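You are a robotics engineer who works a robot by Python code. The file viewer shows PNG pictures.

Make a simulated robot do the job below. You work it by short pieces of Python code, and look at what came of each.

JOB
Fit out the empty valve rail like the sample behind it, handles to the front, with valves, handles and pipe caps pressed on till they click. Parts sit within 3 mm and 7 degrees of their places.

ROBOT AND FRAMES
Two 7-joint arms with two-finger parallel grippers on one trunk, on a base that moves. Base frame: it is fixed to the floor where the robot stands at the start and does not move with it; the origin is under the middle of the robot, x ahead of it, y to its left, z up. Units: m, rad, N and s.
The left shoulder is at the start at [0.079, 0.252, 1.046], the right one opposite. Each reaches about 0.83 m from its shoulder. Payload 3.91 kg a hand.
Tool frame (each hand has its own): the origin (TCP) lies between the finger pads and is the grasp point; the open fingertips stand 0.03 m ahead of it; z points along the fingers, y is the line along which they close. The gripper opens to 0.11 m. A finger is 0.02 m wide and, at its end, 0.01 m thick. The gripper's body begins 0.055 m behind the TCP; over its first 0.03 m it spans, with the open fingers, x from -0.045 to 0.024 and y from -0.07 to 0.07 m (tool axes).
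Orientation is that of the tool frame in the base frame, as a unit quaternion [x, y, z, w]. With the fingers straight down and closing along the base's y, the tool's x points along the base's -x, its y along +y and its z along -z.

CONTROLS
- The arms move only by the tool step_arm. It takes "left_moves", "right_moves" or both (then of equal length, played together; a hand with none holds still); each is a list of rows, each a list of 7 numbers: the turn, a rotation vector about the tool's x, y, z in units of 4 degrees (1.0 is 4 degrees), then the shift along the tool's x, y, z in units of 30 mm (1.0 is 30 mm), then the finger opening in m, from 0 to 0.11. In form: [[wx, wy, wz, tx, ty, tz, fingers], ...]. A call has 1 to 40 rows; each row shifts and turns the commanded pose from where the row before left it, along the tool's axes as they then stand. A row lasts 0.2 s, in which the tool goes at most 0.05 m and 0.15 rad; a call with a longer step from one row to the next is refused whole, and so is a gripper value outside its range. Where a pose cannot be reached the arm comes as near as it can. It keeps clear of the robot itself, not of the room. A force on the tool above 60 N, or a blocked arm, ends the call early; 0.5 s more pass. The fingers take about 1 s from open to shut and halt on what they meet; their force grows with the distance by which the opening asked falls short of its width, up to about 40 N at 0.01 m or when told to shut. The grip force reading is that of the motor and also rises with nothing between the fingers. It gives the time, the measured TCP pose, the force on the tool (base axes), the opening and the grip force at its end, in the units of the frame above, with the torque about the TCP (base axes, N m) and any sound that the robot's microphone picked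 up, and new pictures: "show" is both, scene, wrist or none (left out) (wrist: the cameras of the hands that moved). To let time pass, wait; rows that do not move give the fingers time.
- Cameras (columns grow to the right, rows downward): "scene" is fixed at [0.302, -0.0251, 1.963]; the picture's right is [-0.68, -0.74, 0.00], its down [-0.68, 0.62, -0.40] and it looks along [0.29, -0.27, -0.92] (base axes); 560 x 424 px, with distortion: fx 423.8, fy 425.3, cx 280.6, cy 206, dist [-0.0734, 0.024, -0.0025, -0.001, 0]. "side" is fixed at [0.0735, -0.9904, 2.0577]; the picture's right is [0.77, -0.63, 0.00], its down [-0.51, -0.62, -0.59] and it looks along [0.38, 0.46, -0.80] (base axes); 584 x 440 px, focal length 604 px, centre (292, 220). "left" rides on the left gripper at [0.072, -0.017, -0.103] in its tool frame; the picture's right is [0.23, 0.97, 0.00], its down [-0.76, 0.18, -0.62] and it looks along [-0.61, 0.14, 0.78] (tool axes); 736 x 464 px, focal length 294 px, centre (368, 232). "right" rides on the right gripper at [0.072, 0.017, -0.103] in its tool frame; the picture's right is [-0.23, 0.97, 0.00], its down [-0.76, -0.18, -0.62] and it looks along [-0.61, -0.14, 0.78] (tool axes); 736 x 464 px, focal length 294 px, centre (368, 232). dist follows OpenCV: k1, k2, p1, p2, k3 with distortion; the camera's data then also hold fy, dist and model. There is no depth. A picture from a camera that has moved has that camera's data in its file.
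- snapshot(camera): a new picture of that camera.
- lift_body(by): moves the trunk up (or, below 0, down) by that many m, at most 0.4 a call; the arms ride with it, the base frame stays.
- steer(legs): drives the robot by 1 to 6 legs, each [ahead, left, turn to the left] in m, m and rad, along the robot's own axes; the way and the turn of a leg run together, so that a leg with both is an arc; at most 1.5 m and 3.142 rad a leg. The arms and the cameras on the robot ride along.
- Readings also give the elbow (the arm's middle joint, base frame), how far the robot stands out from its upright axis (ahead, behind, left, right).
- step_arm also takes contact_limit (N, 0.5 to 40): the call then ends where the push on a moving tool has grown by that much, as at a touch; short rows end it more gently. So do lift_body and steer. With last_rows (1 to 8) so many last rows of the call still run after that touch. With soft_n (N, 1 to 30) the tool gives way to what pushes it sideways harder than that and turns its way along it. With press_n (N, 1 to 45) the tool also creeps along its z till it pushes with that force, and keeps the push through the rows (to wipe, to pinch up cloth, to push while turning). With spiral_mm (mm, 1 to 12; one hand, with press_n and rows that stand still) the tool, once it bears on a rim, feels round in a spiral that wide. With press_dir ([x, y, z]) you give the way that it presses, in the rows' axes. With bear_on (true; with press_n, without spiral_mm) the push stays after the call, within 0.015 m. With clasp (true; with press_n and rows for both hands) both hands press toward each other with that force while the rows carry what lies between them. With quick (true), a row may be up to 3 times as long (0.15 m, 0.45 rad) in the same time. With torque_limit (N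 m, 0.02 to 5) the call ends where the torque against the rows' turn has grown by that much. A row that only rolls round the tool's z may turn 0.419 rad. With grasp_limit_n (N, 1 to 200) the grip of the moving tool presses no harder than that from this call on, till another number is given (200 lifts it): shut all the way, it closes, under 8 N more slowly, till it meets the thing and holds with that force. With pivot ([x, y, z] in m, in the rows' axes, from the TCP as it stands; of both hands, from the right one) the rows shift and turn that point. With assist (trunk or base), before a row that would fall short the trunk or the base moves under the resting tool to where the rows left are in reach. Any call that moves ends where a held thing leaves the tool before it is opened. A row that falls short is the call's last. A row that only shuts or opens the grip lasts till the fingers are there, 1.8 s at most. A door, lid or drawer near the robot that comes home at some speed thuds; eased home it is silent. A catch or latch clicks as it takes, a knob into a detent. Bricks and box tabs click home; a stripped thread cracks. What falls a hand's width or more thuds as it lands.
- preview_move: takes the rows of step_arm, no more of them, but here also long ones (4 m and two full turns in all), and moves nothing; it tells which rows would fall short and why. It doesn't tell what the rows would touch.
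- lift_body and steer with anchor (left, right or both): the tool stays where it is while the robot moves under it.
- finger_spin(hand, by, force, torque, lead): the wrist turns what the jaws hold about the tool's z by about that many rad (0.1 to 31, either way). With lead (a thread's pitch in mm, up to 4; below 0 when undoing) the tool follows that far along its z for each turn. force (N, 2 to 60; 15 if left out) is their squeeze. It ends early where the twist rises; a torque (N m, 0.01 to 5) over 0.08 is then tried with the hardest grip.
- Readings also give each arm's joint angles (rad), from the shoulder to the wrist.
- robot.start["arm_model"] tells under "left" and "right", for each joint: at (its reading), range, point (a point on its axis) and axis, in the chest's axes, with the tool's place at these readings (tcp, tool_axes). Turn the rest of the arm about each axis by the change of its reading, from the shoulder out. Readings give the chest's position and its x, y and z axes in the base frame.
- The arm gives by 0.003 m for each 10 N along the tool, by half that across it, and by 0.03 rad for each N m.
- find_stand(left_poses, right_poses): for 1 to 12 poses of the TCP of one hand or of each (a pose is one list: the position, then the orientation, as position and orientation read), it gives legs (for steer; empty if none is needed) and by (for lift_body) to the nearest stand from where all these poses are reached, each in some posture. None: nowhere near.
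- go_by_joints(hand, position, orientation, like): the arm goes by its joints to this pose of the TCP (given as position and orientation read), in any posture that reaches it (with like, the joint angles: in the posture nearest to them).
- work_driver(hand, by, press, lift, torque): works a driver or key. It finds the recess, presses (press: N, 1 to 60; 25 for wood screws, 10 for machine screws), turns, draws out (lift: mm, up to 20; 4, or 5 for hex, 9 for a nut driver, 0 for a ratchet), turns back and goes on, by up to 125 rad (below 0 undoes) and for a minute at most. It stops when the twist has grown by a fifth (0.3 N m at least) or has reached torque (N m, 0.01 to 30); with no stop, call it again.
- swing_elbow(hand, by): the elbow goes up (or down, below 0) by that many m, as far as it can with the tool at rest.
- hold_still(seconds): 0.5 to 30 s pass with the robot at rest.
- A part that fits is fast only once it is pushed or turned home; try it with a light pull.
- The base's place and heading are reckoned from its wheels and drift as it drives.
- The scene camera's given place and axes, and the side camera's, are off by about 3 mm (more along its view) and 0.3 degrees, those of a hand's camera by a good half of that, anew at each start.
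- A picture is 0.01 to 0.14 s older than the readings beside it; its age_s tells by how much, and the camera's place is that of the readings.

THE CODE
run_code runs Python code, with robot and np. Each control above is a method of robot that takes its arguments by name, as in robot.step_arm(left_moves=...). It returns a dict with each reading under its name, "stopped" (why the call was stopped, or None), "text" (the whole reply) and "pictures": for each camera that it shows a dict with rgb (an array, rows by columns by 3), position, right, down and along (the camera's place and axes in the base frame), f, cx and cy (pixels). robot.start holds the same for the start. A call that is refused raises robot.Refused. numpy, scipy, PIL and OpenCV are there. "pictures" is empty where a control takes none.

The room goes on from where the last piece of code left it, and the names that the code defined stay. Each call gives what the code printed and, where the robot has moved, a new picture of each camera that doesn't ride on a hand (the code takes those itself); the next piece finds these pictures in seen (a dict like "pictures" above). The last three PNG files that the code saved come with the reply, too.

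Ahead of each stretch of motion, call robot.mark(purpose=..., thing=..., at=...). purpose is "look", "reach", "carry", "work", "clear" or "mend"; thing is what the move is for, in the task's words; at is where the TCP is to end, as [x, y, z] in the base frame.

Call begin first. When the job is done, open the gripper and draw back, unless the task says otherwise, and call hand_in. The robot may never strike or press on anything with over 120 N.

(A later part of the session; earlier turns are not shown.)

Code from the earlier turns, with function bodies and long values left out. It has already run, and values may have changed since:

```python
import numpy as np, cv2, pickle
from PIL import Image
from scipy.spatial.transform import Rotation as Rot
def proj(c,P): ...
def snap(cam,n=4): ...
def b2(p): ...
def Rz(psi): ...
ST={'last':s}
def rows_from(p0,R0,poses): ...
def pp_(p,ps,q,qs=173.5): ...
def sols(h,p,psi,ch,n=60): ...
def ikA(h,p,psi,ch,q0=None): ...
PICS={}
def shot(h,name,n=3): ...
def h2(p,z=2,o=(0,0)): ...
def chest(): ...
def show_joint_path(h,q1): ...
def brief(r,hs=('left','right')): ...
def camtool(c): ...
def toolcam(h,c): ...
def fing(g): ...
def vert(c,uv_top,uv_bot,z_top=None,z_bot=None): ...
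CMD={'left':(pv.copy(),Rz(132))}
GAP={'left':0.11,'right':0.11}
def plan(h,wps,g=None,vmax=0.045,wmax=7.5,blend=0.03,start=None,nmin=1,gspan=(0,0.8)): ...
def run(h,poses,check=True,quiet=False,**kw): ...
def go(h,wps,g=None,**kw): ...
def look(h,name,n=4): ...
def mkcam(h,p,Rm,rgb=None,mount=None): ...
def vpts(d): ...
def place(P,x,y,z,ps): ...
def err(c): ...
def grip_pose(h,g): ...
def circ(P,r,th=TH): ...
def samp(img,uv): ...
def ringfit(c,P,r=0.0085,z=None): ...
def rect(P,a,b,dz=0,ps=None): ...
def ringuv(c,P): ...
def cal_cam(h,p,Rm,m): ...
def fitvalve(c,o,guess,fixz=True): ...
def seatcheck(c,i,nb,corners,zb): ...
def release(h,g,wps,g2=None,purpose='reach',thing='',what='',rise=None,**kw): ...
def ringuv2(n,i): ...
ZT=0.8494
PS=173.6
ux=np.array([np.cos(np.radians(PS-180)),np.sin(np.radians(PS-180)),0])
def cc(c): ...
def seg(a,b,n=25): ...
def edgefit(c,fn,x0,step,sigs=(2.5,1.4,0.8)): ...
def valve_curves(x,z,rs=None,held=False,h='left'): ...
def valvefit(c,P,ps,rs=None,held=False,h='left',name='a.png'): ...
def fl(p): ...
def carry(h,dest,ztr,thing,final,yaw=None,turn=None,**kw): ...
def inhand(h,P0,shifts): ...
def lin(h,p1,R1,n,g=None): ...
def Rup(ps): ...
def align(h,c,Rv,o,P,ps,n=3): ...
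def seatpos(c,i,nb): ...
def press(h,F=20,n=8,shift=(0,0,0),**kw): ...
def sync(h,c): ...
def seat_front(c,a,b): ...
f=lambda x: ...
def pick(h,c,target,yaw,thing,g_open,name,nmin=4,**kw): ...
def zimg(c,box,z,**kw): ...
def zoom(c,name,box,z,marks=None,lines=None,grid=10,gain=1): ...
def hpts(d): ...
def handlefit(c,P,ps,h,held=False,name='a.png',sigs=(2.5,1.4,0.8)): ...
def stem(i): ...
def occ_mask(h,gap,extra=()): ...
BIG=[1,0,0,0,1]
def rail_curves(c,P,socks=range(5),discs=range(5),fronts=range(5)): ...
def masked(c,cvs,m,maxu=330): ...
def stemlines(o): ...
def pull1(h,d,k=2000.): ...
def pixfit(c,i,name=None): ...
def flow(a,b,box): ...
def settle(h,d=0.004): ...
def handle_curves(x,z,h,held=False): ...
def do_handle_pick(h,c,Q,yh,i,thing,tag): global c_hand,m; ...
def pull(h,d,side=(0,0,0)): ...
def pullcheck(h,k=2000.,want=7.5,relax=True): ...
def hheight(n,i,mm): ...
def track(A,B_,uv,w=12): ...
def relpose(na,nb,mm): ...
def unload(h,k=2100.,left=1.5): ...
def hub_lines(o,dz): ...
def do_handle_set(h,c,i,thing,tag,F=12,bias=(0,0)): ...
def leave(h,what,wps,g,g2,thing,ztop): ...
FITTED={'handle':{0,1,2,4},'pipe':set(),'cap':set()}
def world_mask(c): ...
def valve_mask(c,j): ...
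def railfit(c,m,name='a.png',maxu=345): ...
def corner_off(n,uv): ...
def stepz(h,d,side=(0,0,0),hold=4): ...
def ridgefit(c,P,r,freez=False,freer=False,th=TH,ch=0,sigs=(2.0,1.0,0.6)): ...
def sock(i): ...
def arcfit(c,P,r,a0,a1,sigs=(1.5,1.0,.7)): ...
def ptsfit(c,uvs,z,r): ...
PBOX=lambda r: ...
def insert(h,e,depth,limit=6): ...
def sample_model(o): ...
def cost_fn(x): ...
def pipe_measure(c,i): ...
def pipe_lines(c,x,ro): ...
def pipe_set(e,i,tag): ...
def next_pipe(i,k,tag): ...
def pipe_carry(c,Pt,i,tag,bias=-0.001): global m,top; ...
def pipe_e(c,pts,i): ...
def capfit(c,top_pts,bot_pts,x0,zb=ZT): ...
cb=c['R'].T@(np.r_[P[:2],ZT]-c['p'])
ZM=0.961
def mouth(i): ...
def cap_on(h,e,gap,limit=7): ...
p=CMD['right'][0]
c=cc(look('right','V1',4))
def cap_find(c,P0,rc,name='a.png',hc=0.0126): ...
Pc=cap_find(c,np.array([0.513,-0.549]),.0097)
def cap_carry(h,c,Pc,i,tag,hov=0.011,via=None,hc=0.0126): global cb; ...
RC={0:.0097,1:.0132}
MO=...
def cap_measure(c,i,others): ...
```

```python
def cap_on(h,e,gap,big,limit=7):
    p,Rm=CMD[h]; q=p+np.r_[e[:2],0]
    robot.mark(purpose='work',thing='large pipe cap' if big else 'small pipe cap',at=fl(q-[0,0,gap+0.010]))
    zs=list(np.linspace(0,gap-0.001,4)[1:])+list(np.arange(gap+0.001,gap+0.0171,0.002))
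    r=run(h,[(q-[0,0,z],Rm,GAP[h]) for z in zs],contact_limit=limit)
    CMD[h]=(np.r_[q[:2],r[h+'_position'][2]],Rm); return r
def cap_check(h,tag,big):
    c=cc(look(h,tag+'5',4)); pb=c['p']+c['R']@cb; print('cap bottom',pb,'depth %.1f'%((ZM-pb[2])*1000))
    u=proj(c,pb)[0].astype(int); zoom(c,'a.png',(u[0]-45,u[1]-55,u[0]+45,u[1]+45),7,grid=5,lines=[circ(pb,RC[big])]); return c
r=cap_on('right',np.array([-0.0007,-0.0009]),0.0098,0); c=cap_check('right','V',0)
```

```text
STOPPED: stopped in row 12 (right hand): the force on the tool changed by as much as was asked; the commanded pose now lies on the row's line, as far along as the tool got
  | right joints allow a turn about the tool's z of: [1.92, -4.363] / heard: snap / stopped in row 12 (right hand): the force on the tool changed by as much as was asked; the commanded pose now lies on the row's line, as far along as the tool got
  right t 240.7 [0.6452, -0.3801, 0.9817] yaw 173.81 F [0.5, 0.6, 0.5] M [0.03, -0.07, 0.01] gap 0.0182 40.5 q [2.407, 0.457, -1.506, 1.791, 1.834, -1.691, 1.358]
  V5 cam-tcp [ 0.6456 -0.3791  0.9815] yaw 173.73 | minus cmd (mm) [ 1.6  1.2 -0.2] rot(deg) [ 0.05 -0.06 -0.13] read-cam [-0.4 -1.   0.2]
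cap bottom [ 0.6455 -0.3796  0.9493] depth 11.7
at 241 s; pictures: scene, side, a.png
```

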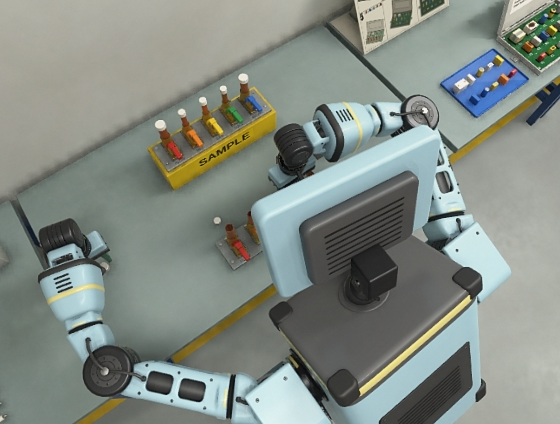

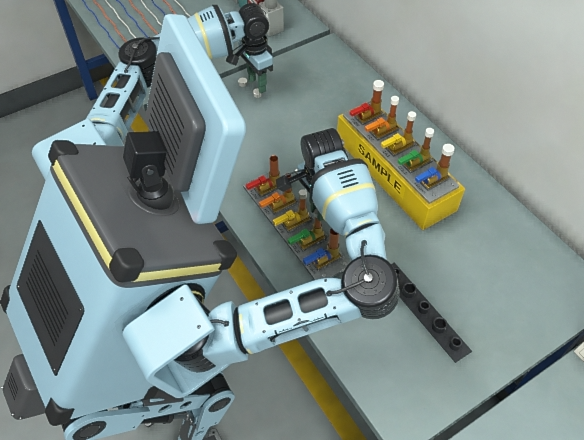

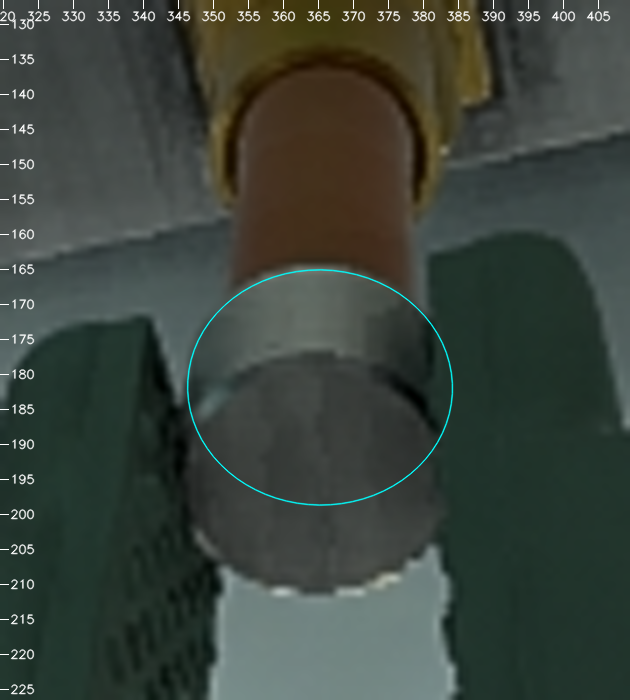

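```python
FITTED['cap'].add(3); p=CMD['right'][0]
robot.mark(purpose='clear',thing='pipe cap',at=[0.55,-0.74,1.08])
run('right',[(CMD['right'][0],CMD['right'][1],0.036)],check=False,quiet=True)
go('right',[([p[0],p[1],1.05],PS),([0.55,-0.74,1.08],PS)],0.05)
c=cc(look('left','CA1b',5))
print(capfit(cc(PICS['CA1']),[(341,160),(365,182.8),(388.3,160),(364,138.2),(348,176),(381,176.5)],[(364,129.6),(351,133.7),(377,133.5)],[0.8476,0.1255,.013,.012]))
Pc=cap_find(c,np.array([0.8476,0.1255]),.0132)
```

```text
PREVIEW: right hand would fall short: row 12 (row 12: joint 1, 6 at its end (1 is at the shoulder); short by 0.004 m and 0.0 rad; another posture of the arm reaches the last pose; with assist the robot looks for a place from which the rows are in reach)
Traceback (most recent call last):
  File "code122", line 4, in <module>
    go('right',[([p[0],p[1],1.05],PS),([0.55,-0.74,1.08],PS)],0.05)
    ~~^^^^^^^^^^^^^^^^^^^^^^^^^^^^^^^^^^^^^^^^^^^^^^^^^^^^^^^^^^^^^
  File "code18", line 38, in go
    return run(h,plan(h,wps,g,**pk),**kw)
  File "code18", line 31, in run
    if 'short' in t: print('PREVIEW:',t); raise RuntimeError('preview')
                                          ^^^^^^^^^^^^^^^^^^^^^^^^^^^^^
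RuntimeError: preview
at 241 s; pictures: scene, side
```

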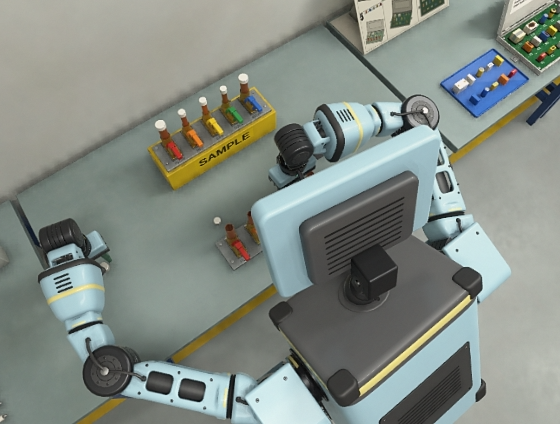

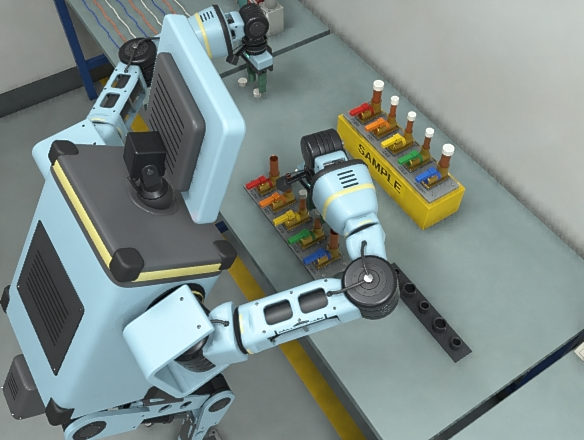

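```python
p=CMD['right'][0]
robot.mark(purpose='clear',thing='pipe cap',at=[0.60,-0.76,1.02])
go('right',[([p[0],p[1],1.045],PS),([0.60,-0.76,1.02],PS)],0.05)
c=cc(look('left','CA1b',5))
print(capfit(cc(PICS['CA1']),[(341,160),(365,182.8),(388.3,160),(364,138.2),(348,176),(381,176.5)],[(364,129.6),(351,133.7),(377,133.5)],[0.8476,0.1255,.013,.012]))
Pc=cap_find(c,np.array([0.8476,0.1255]),.0132)
```

```text
| right joints allow a turn about the tool's z of: [2.443, -3.316]
  right t 244.2 [0.6015, -0.7593, 1.0206] yaw 173.81 F [-0.7, -0.7, 0.2] M [0.02, -0.01, 0.01] gap 0.049 0.2 q [2.475, 1.26, -1.478, 1.676, 1.721, -1.958, 0.45]
  CA1b cam-tcp [0.8473 0.126  0.9096] yaw 173.67 | minus cmd (mm) [-0.3  0.5 -2.4] rot(deg) [-0.09 -0.08 -0.07] read-cam [ 0.4 -0.4  0.5]
(array([0.8457, 0.1236, 0.0132, 0.013 ]), array([-0.1 ,  0.14, -0.01,  0.07, -0.1 , -0.01,  0.01,  0.14, -0.14]))
cap [0.8452 0.1231 0.862 ] 6.8069551436908124
at 244 s; pictures: scene, side, a.png
```

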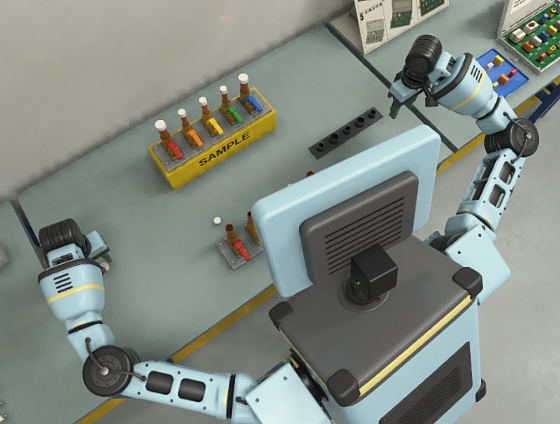

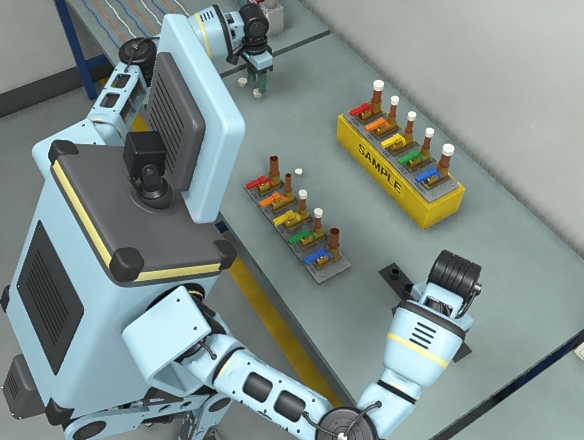

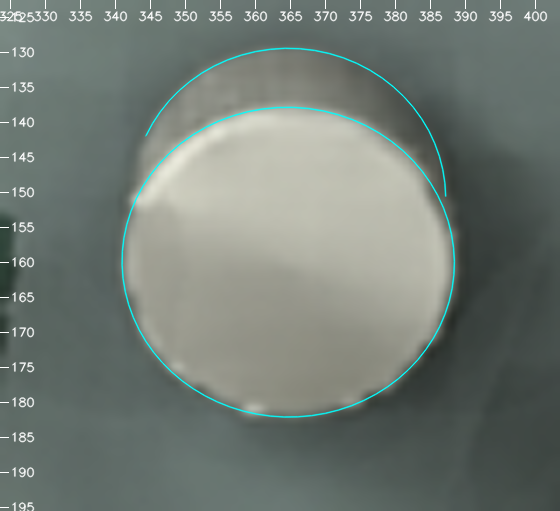

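```python
sync('left',c)
ps=plan('left',[([Pc[0],Pc[1],1.028],PS),([0.6376,-0.444,1.028],PS),([0.6376,-0.444,0.975],PS)],None)
t=robot.preview_move(left_moves=rows_from(*CMD['left'],ps))['text']; print(t)
assert 'short' not in t
c=cap_carry('left',c,Pc,4,'W'); M,pb2=cap_measure(c,4,[1,0])
Image.fromarray(c['rgb'].astype(np.uint8)).save('b.png')
```

```text
left hand would fall short: row 17, 18 (row 17: the arm would meet the robot's body; short by 0.022 m and 0.0 rad; the last pose is in reach with the trunk moved by 0.05 m; with assist the robot looks for a place from which the rows are in reach)
Traceback (most recent call last):
  File "code124", line 4, in <module>
    assert 'short' not in t
           ^^^^^^^^^^^^^^^^
AssertionError
at 244 s; pictures: scene, side
```

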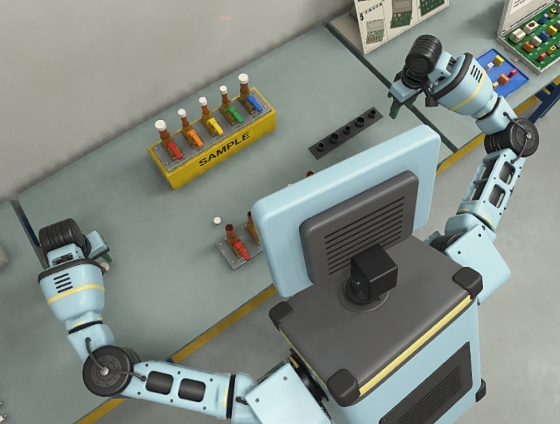

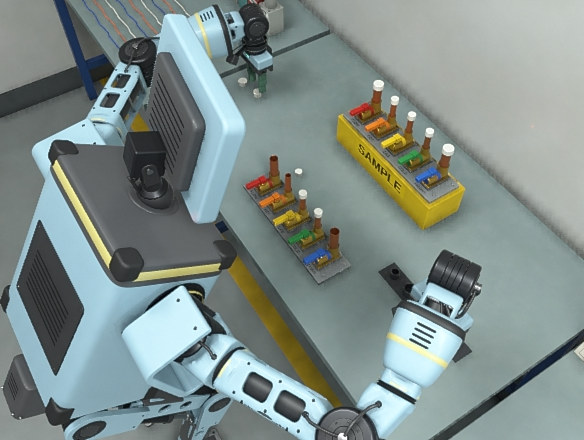

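```python
def pv(h,wps):
    ps=plan(h,wps,None); t=robot.preview_move(**{h+'_moves':rows_from(*CMD[h],ps)})['text']; return len(ps),t
for yw in (PS,PS-30,PS-60,PS+30):
    for zt in (1.028,1.012):
        print(yw,zt,pv('left',[([Pc[0],Pc[1],zt],PS),([0.6376,-0.444,zt],yw),([0.6376,-0.444,0.975],yw)]))
print({k:v for k,v in ST['last'].items() if 'chest' in k or 'elbow' in k or 'trunk' in k})
```

```text
173.6 1.028 (19, "left hand would fall short: row 17, 18 (row 17: the arm would meet the robot's body; short by 0.022 m and 0.0 rad; the last pose is in reach with the trunk moved by 0.05 m; with assist the robot looks for a place from which the rows are in reach)")
173.6 1.012 (19, "left hand would fall short: row 17, 18 (row 17: the arm would meet the robot's body; short by 0.008 m and 0.0 rad; the last pose is in reach with the trunk moved by 0.05 m; with assist the robot looks for a place from which the rows are in reach)")
143.6 1.028 (19, "left hand would fall short: row 17 (row 17: the arm would meet the robot's body; short by 0.022 m and 0.017 rad; the last pose is in reach with the trunk moved by 0.05 m; with assist the robot looks for a place from which the rows are in reach)")
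143.6 1.012 (19, "left hand would fall short: row 17, 18 (row 17: the arm would meet the robot's body; short by 0.009 m and 0.0 rad; the last pose is in reach with the trunk moved by 0.05 m; with assist the robot looks for a place from which the rows are in reach)")
113.6 1.028 (19, "left hand would fall short: row 17 (row 17: the arm would meet the robot's body; short by 0.023 m and 0.035 rad; the last pose is in reach with the trunk moved by 0.05 m; with assist the robot looks for a place from which the rows are in reach)")
113.6 1.012 (19, "left hand would fall short: row 17, 18 (row 17: the arm would meet the robot's body; short by 0.008 m and 0.017 rad; the last pose is in reach with the trunk moved by 0.05 m; with assist the robot looks for a place from which the rows are in reach)")
203.6 1.028 (19, "left hand would fall short: row 17, 18 (row 17: the arm would meet the robot's body; short by 0.021 m and 0.017 rad; the last pose is in reach with the trunk moved by 0.05 m; with assist the robot looks for a place from which the rows are in reach)")
203.6 1.012 (19, "left hand would fall short: row 17, 18 (row 17: the arm would meet the robot's body; short by 0.009 m and 0.0 rad; the last pose is in reach with the trunk moved by 0.05 m; with assist the robot looks for a place from which the rows are in reach)")
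{'left_elbow': [0.5532, 0.2027, 1.0679], 'right_elbow': [0.3234, -0.8277, 1.0909], 'trunk travel left (down, up)': [-0.307, 0.207], 'chest position': [0.2455, -0.2556, 1.056], 'chest axes': [[0.8319, -0.0889, -0.5477], [0.1062, 0.9943, -0.0001], [0.5446, -0.0581, 0.8367]]}
at 244 s; pictures: scene, side
```

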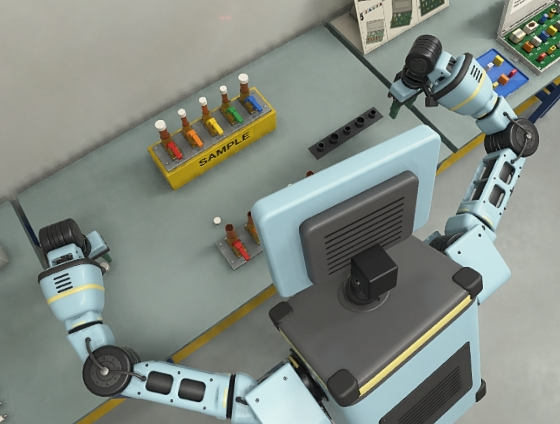

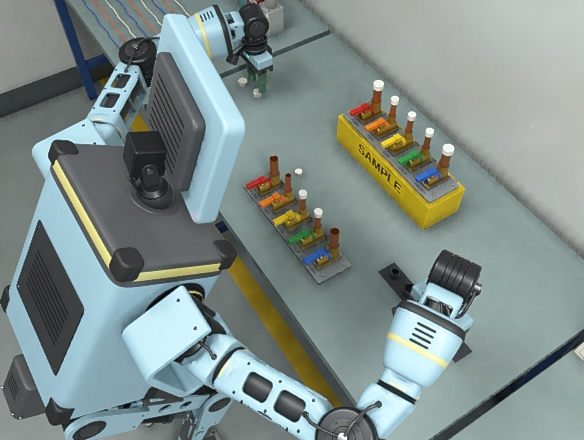

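```python
qq=[float(x) for x in Rot.from_matrix(Rz(PS)).as_quat()]
poses=[[0.6376,-0.444,1.035],[0.6376,-0.444,0.975],[0.84,0.19,0.882],[0.8453,0.1233,0.96],[0.742,-0.19,0.882],[0.66,-0.25,1.03],[0.667,-0.186,0.975]]
r=robot.find_stand(left_poses=[p+qq for p in poses]); print(r['text'])
print(ST['last']['text'])
```

```text
legs: [[0.15, -0.075, 0.0]]
by: 0.0
t: 244.2
left_position: [0.8477, 0.1256, 0.9101]
left_orientation: [0.055, 0.998, 0.001, 0.001]
left_contact_force: [0.2, 1.1, -0.6]
left_moment: [-0.01, -0.01, 0.04]
left_finger_gap: 0.0462
left_grip_force: 0.0
left_joint angles: [2.246, 0.866, -1.566, 1.103, 1.59, -1.669, 0.234]
left_elbow: [0.5532, 0.2027, 1.0679]
right_position: [0.6015, -0.7593, 1.0206]
right_orientation: [0.054, 0.999, 0.0, -0.001]
right_contact_force: [-0.7, -0.7, 0.2]
right_moment: [0.02, -0.01, 0.01]
right_finger_gap: 0.049
right_grip_force: 0.2
right_joint angles: [2.475, 1.26, -1.478, 1.676, 1.721, -1.958, 0.45]
right_elbow: [0.3234, -0.8277, 1.0909]
right joints allow a turn about the tool's z of: [2.443, -3.316]
trunk travel left (down, up): [-0.307, 0.207]
robot x, y, heading: [0.1874, -0.2482, -0.109]
stands out: [0.666, 0.314, 0.55, 0.624]
chest position: [0.2455, -0.2556, 1.056]
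chest axes: [[0.8319, -0.0889, -0.5477], [0.1062, 0.9943, -0.0001], [0.5446, -0.0581, 0.8367]]
at 244 s; pictures: scene, side
```

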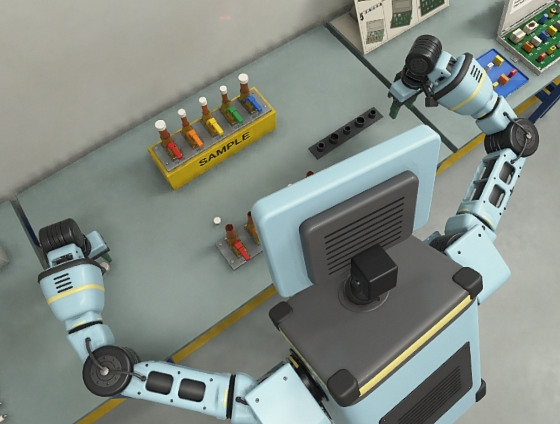

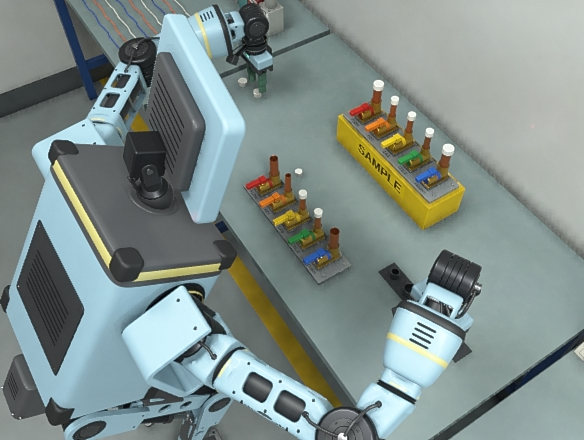

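```python
c=cap_carry('left',c,Pc,0,'W'); M,pb2=cap_measure(c,0,[1])
Image.fromarray(c['rgb'].astype(np.uint8)).save('b.png')
```

```text
| left joints allow a turn about the tool's z of: [3.142, -2.618]
  left t 245.7 [0.845, 0.1227, 0.8814] yaw 173.69 F [-0.1, -1.4, -0.4] M [-0.03, -0.01, 0.01] gap 0.025 40.3 q [2.194, 0.88, -1.562, 1.14, 1.576, -1.62, 0.257]
  W2 cam-tcp [0.8443 0.1235 0.8822] yaw 173.68 | minus cmd (mm) [-0.9  0.5 -0. ] rot(deg) [-0.06 -0.13 -0.15] read-cam [ 0.7 -0.8 -0.8]
cap bottom in tool [-0.5518 -0.0128 32.3926]
  | left joints allow a turn about the tool's z of: [4.363, -1.745]
  left t 248.9 [0.6682, -0.1875, 1.0044] yaw 173.69 F [0.5, -0.4, 0.4] M [-0.01, -0.03, 0.01] gap 0.025 39.8 q [2.491, 0.534, -1.534, 1.799, 1.901, -1.705, 1.29]
  W3 cam-tcp [ 0.6666 -0.1868  1.0047] yaw 173.83 | minus cmd (mm) [ 0.1 -0.9  0.3] rot(deg) [-0.1  -0.19 -0.23] read-cam [ 1.6 -0.7 -0.3]
 pipe 1 [ 0.66   -0.2504  0.961 ] 14.4 [-0.19 -0.13  0.  ]
cap bottom [ 0.668  -0.1872  0.9721] [ 0.6678 -0.1872  0.9721] mouth [ 0.6668 -0.1861  0.961 ] e [ -0.95   1.05 -11.14]
at 249 s; pictures: scene, side, a.png, b.png
```

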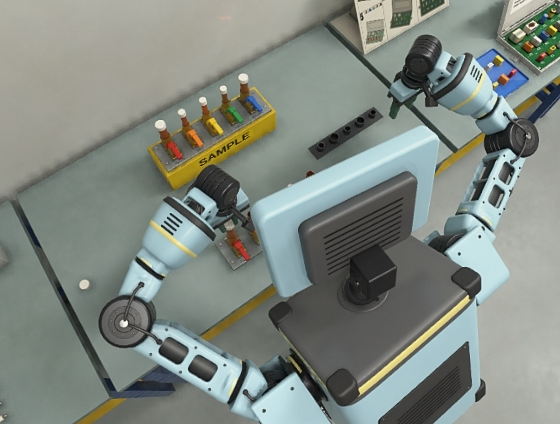

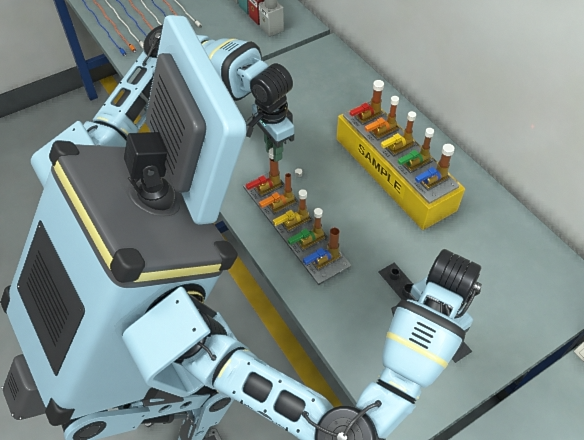

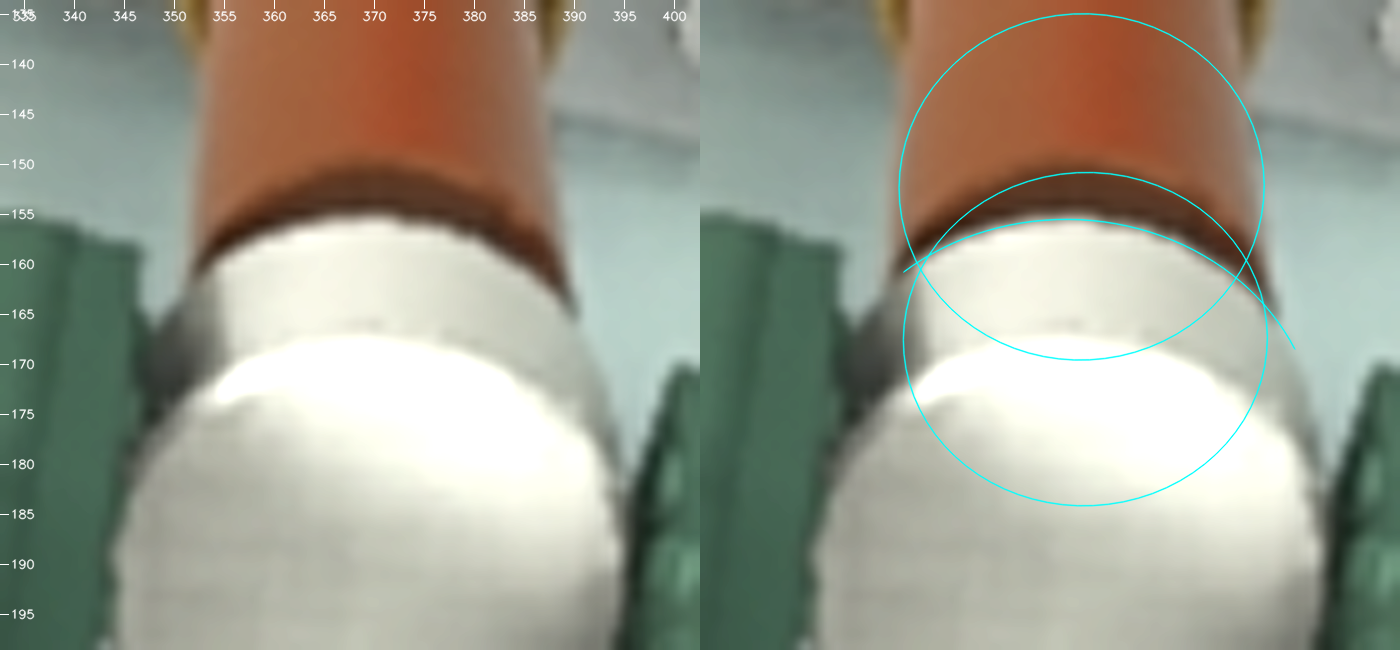

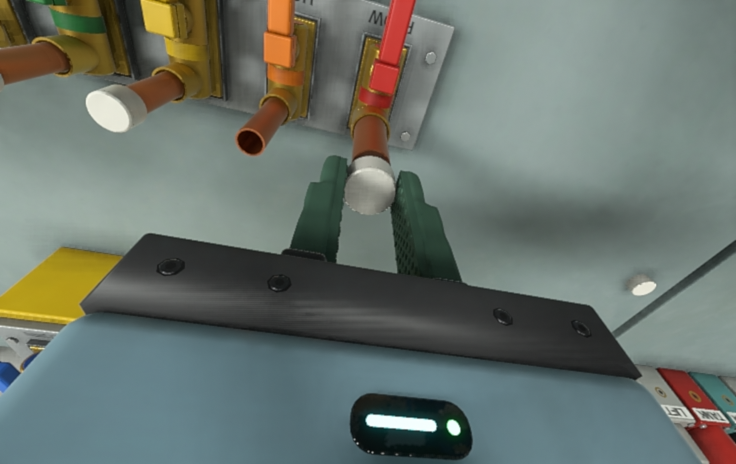

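```python
r=cap_on('left',np.array([-0.0005,0.0008]),0.011,1); c=cap_check('left','W',1)
```

```text
STOPPED: stopped in row 12 (left hand): the force on the tool changed by as much as was asked; the commanded pose now lies on the row's line, as far along as the tool got
  | left joints allow a turn about the tool's z of: [4.363, -1.745] / heard: snap / stopped in row 12 (left hand): the force on the tool changed by as much as was asked; the commanded pose now lies on the row's line, as far along as the tool got
  left t 252.0 [0.6659, -0.1873, 0.9804] yaw 173.69 F [0.3, -0.1, 1.3] M [0.0, -0.01, -0.02] gap 0.025 40.5 q [2.45, 0.548, -1.548, 1.836, 1.861, -1.676, 1.302]
  W5 cam-tcp [ 0.6654 -0.1857  0.9817] yaw 173.87 | minus cmd (mm) [-0.6 -0.6  1.3] rot(deg) [-0.12 -0.13 -0.27] read-cam [ 0.5 -1.6 -1.3]
cap bottom [ 0.6663 -0.1865  0.9487] depth 12.3
at 252 s; pictures: scene, side, a.png
```

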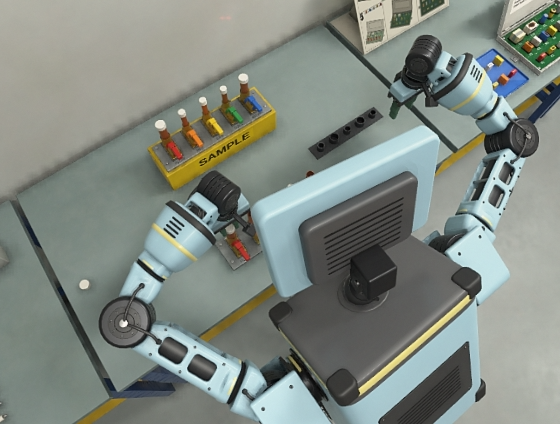

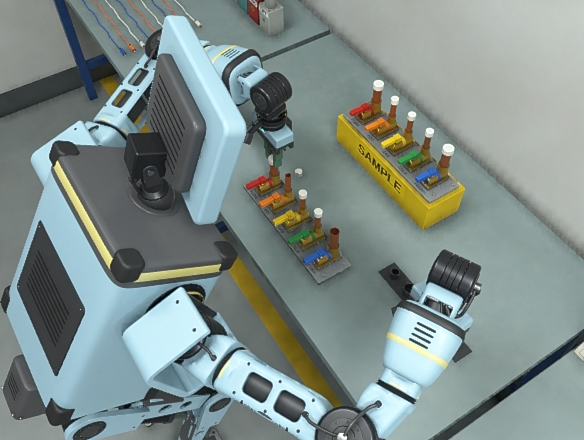

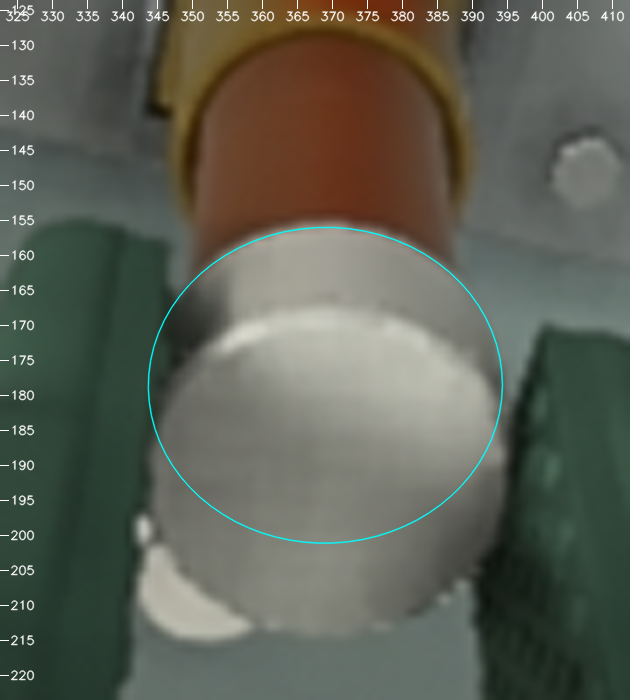

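```python
FITTED['cap'].add(0); p=CMD['left'][0]
r=release('left',0.042,[([p[0],p[1],1.015],PS),([0.742,-0.190,1.005],PS),([0.742,-0.190,0.915],PS)],0.040,thing='small pipe cap',what='pipe cap')
c=cc(look('left','X1',4))
Pc=cap_find(c,np.array([0.742,-0.190]),.0097)
Image.fromarray(c['rgb'].astype(np.uint8)).save('b.png')
s=snap('side',4); u=proj(s,np.array([0.69,-0.19,0.97]))[0].astype(int); zoom(s,'c.png',(u[0]-60,u[1]-70,u[0]+60,u[1]+50),7,grid=0)
```

```text
| left joints allow a turn about the tool's z of: [4.014, -1.92]
  left t 254.6 [0.7414, -0.1906, 0.9145] yaw 173.69 F [0.6, 1.1, -0.9] M [0.02, 0.0, -0.01] gap 0.0394 0.0 q [2.32, 0.48, -1.611, 1.588, 1.716, -1.606, 1.105]
  X1 cam-tcp [ 0.7421 -0.1896  0.9157] yaw 173.79 | minus cmd (mm) [0.1 0.4 0.7] rot(deg) [-0.01 -0.07 -0.19] read-cam [-0.7 -1.  -1.2]
cap [ 0.7437 -0.1915  0.862 ] 7.3018799191122215
at 255 s; pictures: scene, side, a.png, b.png, c.png
```

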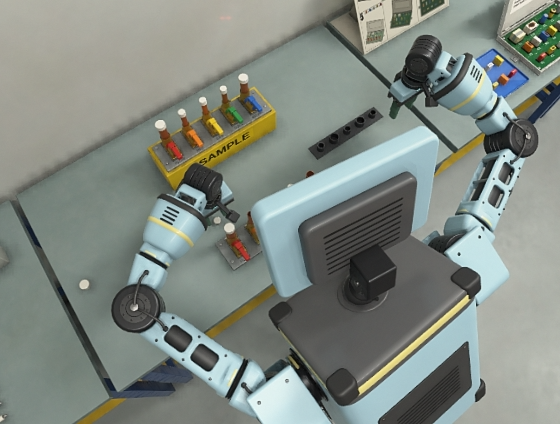

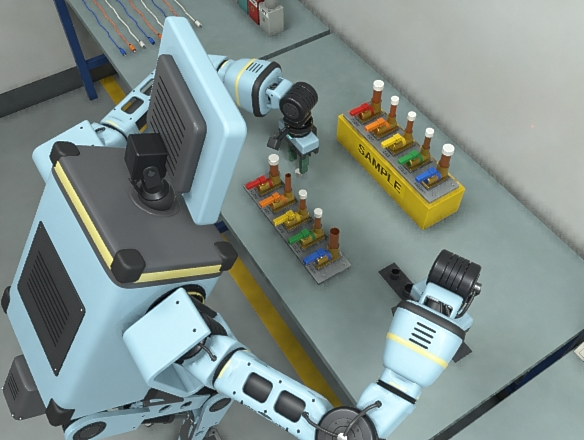

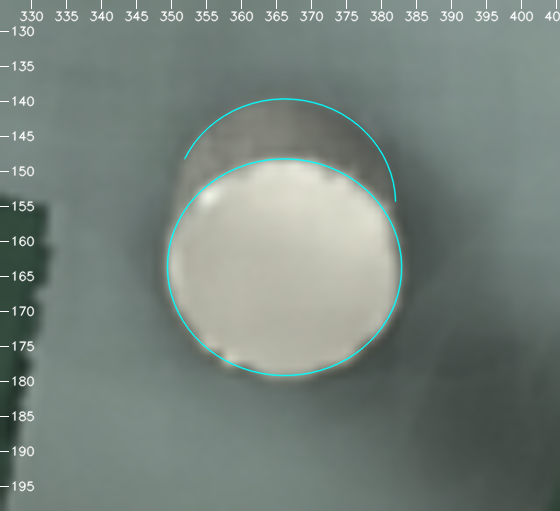

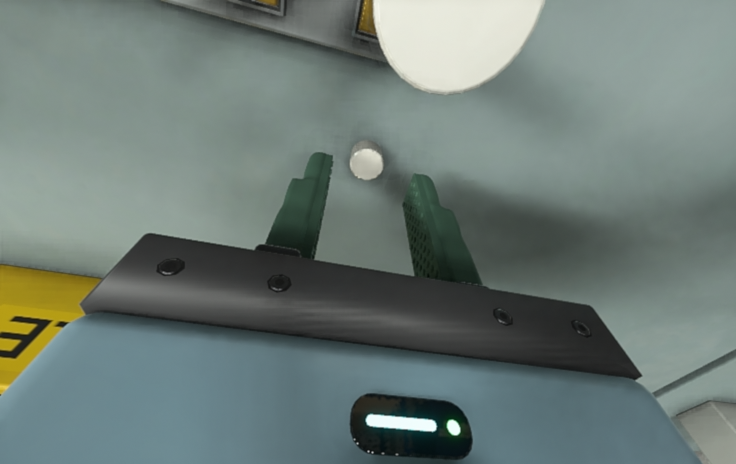

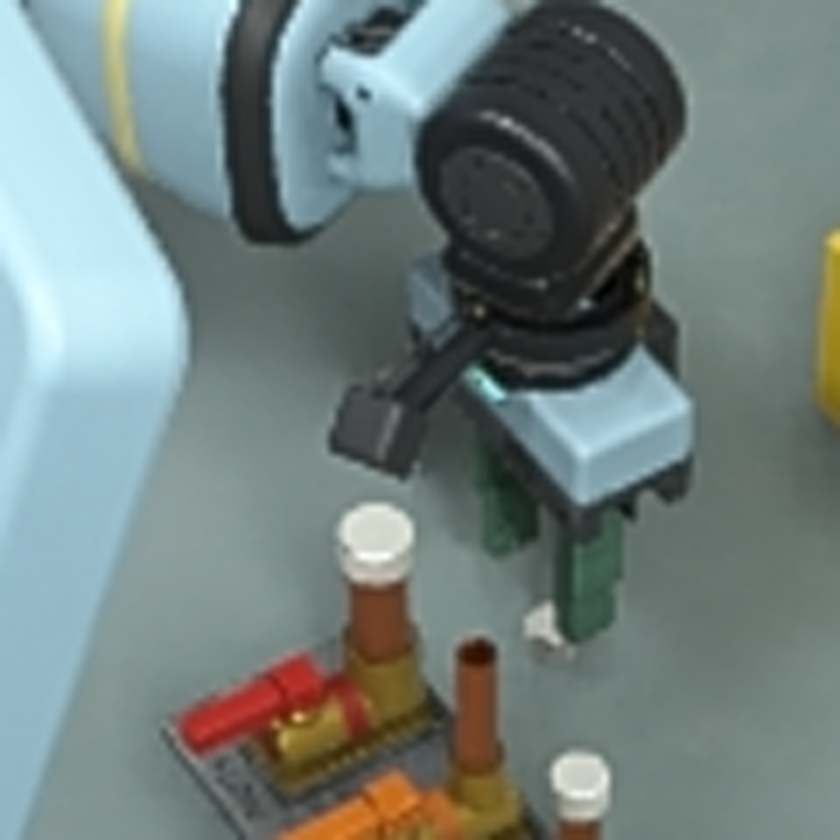

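```python
c=cap_carry('left',c,Pc,1,'X'); M,pb2=cap_measure(c,1,[4])
Image.fromarray(c['rgb'].astype(np.uint8)).save('b.png')
```

```text
| left joints allow a turn about the tool's z of: [4.014, -1.92]
  left t 256.2 [0.7453, -0.1931, 0.8813] yaw 173.35 F [-0.3, -0.4, -0.1] M [0.02, -0.01, 0.0] gap 0.0179 40.0 q [2.255, 0.473, -1.634, 1.581, 1.663, -1.555, 1.094]
  X2 cam-tcp [ 0.7442 -0.1921  0.8816] yaw 173.52 | minus cmd (mm) [ 0.5 -0.5 -0.6] rot(deg) [-0.07  0.07 -0.1 ] read-cam [ 1.1 -1.  -0.3]
cap bottom in tool [ 1.6479 -0.018  32.067 ]
  | left joints allow a turn about the tool's z of: [4.363, -1.92]
  left t 258.2 [0.6611, -0.2491, 1.0029] yaw 173.35 F [-0.2, -0.1, -0.4] M [0.02, 0.01, 0.02] gap 0.0179 40.1 q [2.459, 0.363, -1.517, 1.702, 1.881, -1.693, 1.356]
  X3 cam-tcp [ 0.6606 -0.2484  1.0044] yaw 173.50 | minus cmd (mm) [-1.3  2.   0.4] rot(deg) [-0.07  0.06  0.1 ] read-cam [ 0.5 -0.7 -1.5]
 pipe 4 [ 0.6397 -0.4443  0.961 ] 0.9 [ 2.1  -0.34  0.  ]
cap bottom [ 0.6592 -0.2486  0.9716] [ 0.6588 -0.2488  0.9716] mouth [ 0.6623 -0.2506  0.961 ] e [  3.47  -1.81 -10.61]
at 258 s; pictures: scene, side, a.png, b.png
```

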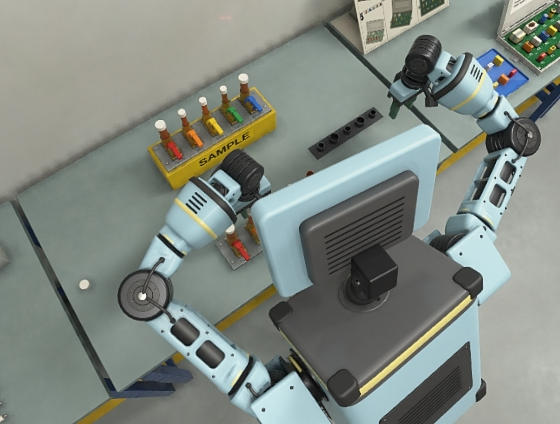

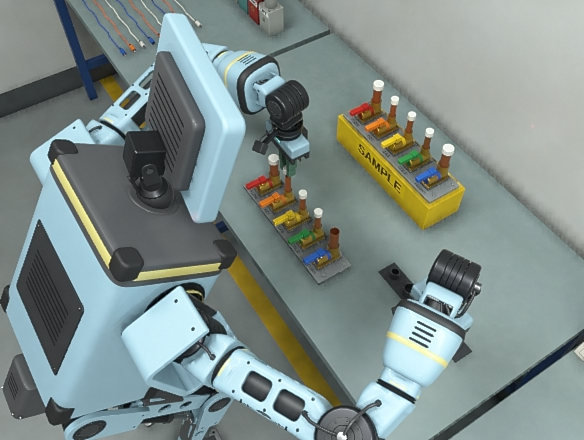

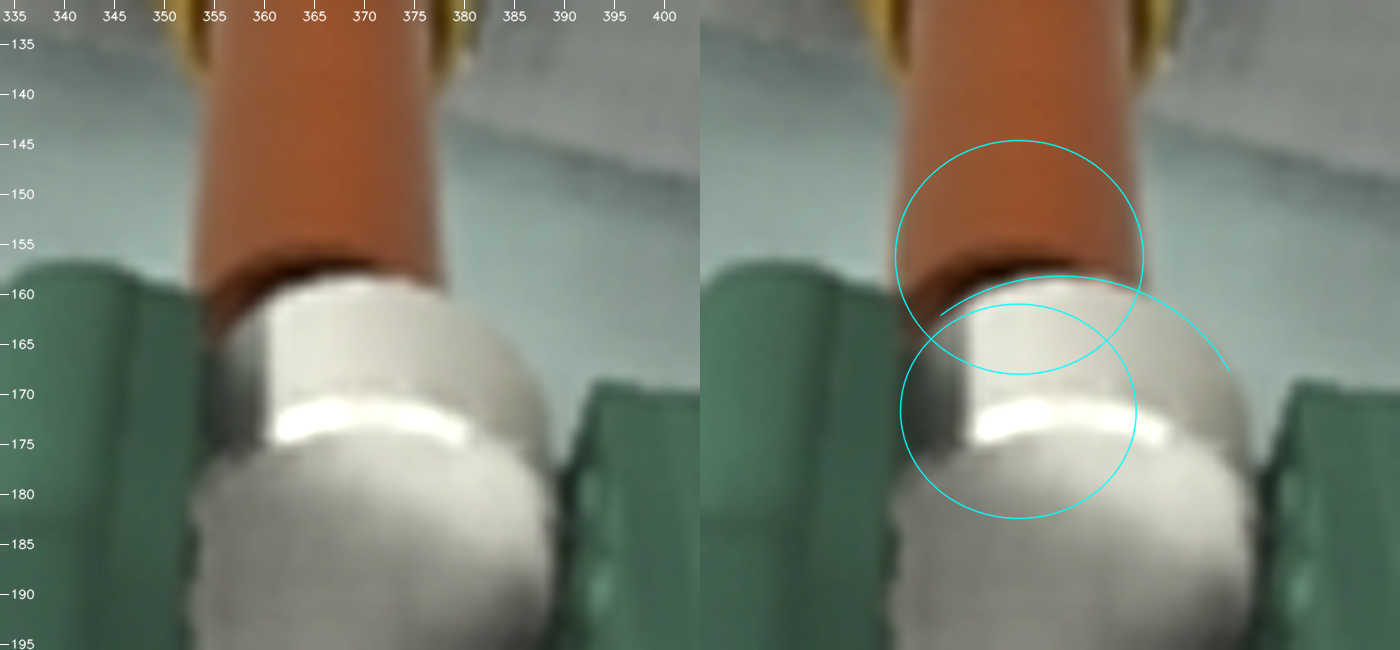

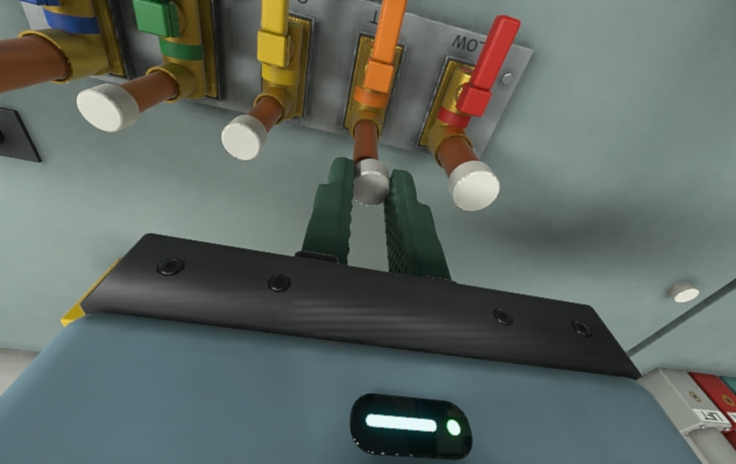

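```python
for r_ in (.0065,.0075):
    P2,res=ptsfit(c,[(366,155.2),(359,157.0),(354.3,161.3),(373,156.8)],ZM,r_); print(P2,res,((P2-pb2)*1000).round(2))
L=[]
for j in (0,2,3):
    rc=RC[BIG[j]]; th=np.radians(np.linspace(-100,100,50))
    x,sc=edgefit(c,lambda x:[circ([x[0],x[1],0.9625],rc,th)],MO[j][:2],[.0006,.0006],(2,1.4,.8)); print(j,x,((x-MO[j][:2])*1000).round(2)); L.append(circ(np.r_[x,0.9625],rc))
zoom(c,'a.png',(60,60,520,230),3,lines=L,grid=0)
```

```text
[ 0.6589 -0.2509  0.961 ] [-0.16 -0.13  0.22  0.22] [  0.06  -2.05 -10.61]
[ 0.66   -0.2505  0.961 ] [-0.02 -0.01  0.02  0.02] [  1.15  -1.63 -10.61]
0 [ 0.6663 -0.1865] [-0.67 -0.55]
2 [ 0.6519 -0.3159] [-0.18 -0.8 ]
3 [ 0.6444 -0.3801] [-0.42 -0.69]
at 258 s; pictures: a.png
```

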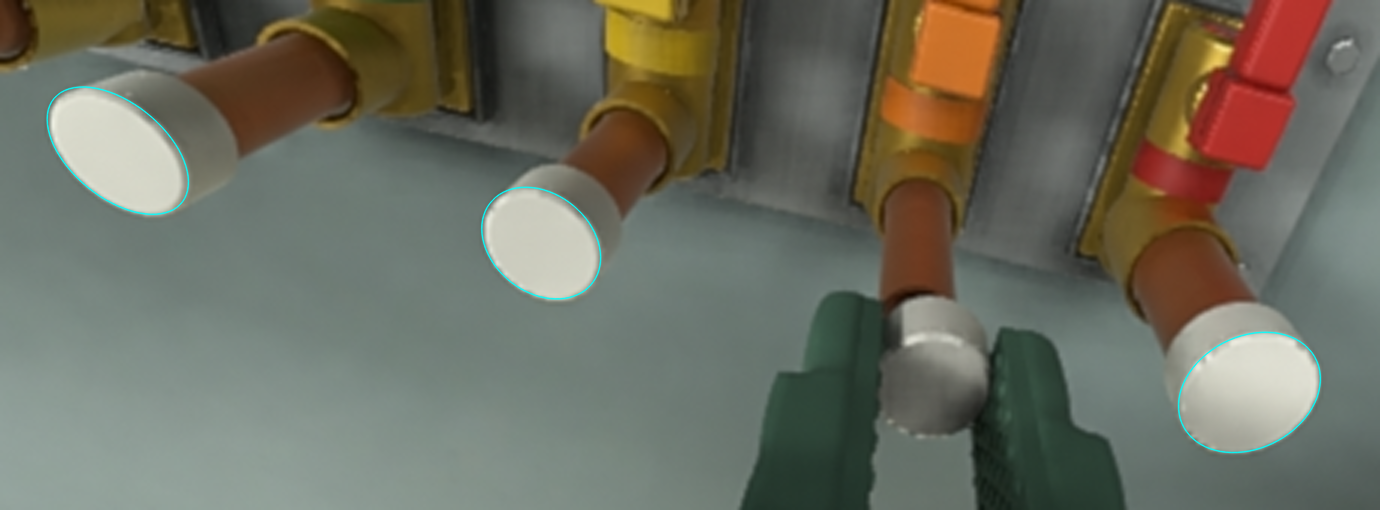

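```python
r=cap_on('left',np.array([0.0003,-0.0007]),0.0106,0); c=cap_check('left','X',0)
```

```text
STOPPED: stopped in row 12 (left hand): the force on the tool changed by as much as was asked; the commanded pose now lies on the row's line, as far along as the tool got
  | left joints allow a turn about the tool's z of: [4.363, -1.92] / heard: snap / stopped in row 12 (left hand): the force on the tool changed by as much as was asked; the commanded pose now lies on the row's line, as far along as the tool got
  left t 261.2 [0.6623, -0.2518, 0.9817] yaw 173.35 F [0.2, 0.5, 1.0] M [0.03, 0.03, -0.02] gap 0.0179 40.2 q [2.421, 0.361, -1.534, 1.719, 1.843, -1.665, 1.365]
  X5 cam-tcp [ 0.6616 -0.2504  0.9805] yaw 173.45 | minus cmd (mm) [-0.5  0.8 -1.2] rot(deg) [-0.14  0.05  0.15] read-cam [ 0.7 -1.4  1.2]
cap bottom [ 0.6603 -0.2508  0.949 ] depth 12.0
at 261 s; pictures: scene, side, a.png
```

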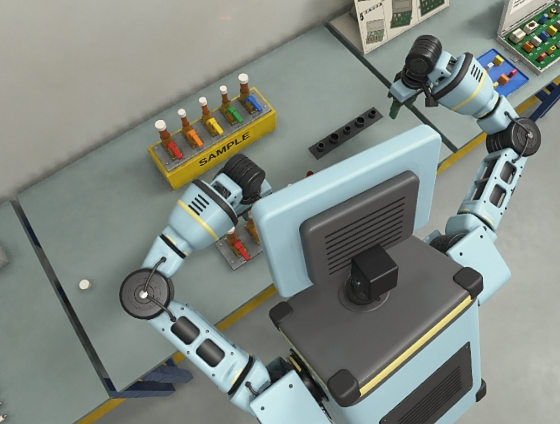

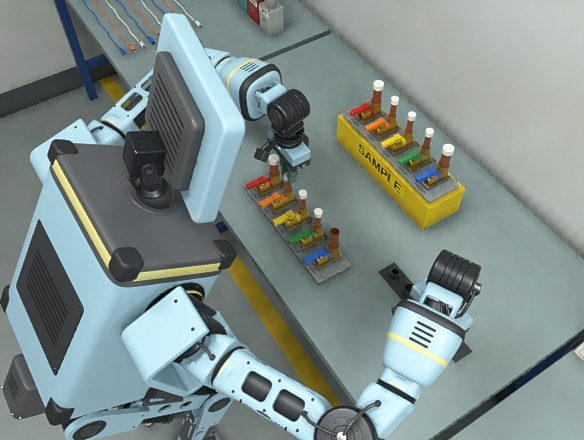

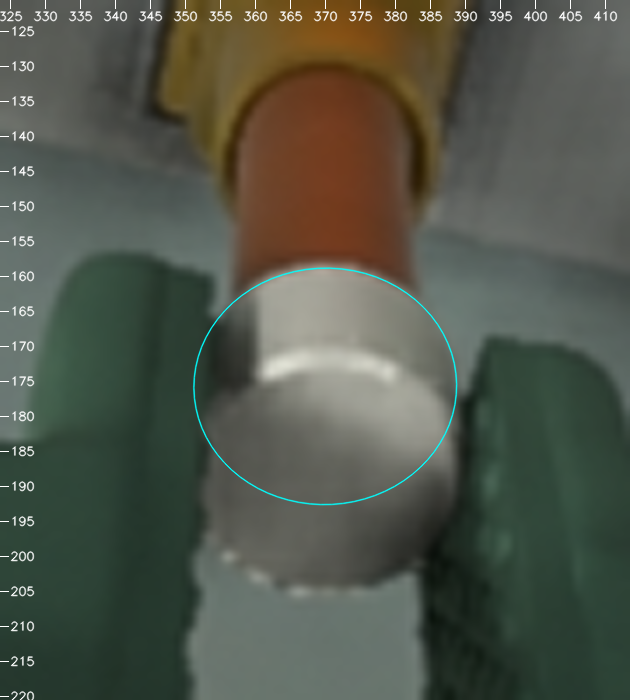

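```python
FITTED['cap'].add(1); p=CMD['left'][0]
r=release('left',0.034,[([p[0],p[1],1.035],PS),([0.838,0.188,0.98],PS),([0.838,0.188,0.912],PS)],0.046,thing='large pipe cap',what='pipe cap')
c=cc(look('left','Y1',4))
Pc=cap_find(c,np.array([0.838,0.188]),.0132)
```

```text
| left joints allow a turn about the tool's z of: [2.967, -2.793]
  left t 265.3 [0.839, 0.1879, 0.9115] yaw 173.58 F [0.3, -0.8, 1.0] M [0.0, 0.0, 0.02] gap 0.0459 0.0 q [2.243, 0.942, -1.567, 1.04, 1.576, -1.667, 0.093]
  Y1 cam-tcp [0.8381 0.1891 0.9115] yaw 173.70 | minus cmd (mm) [ 0.1  1.1 -0.5] rot(deg) [ 0.   -0.23 -0.1 ] read-cam [ 0.9 -1.2  0. ]
cap [0.84   0.1893 0.862 ] 6.7987520531277035
at 265 s; pictures: scene, side, a.png
```

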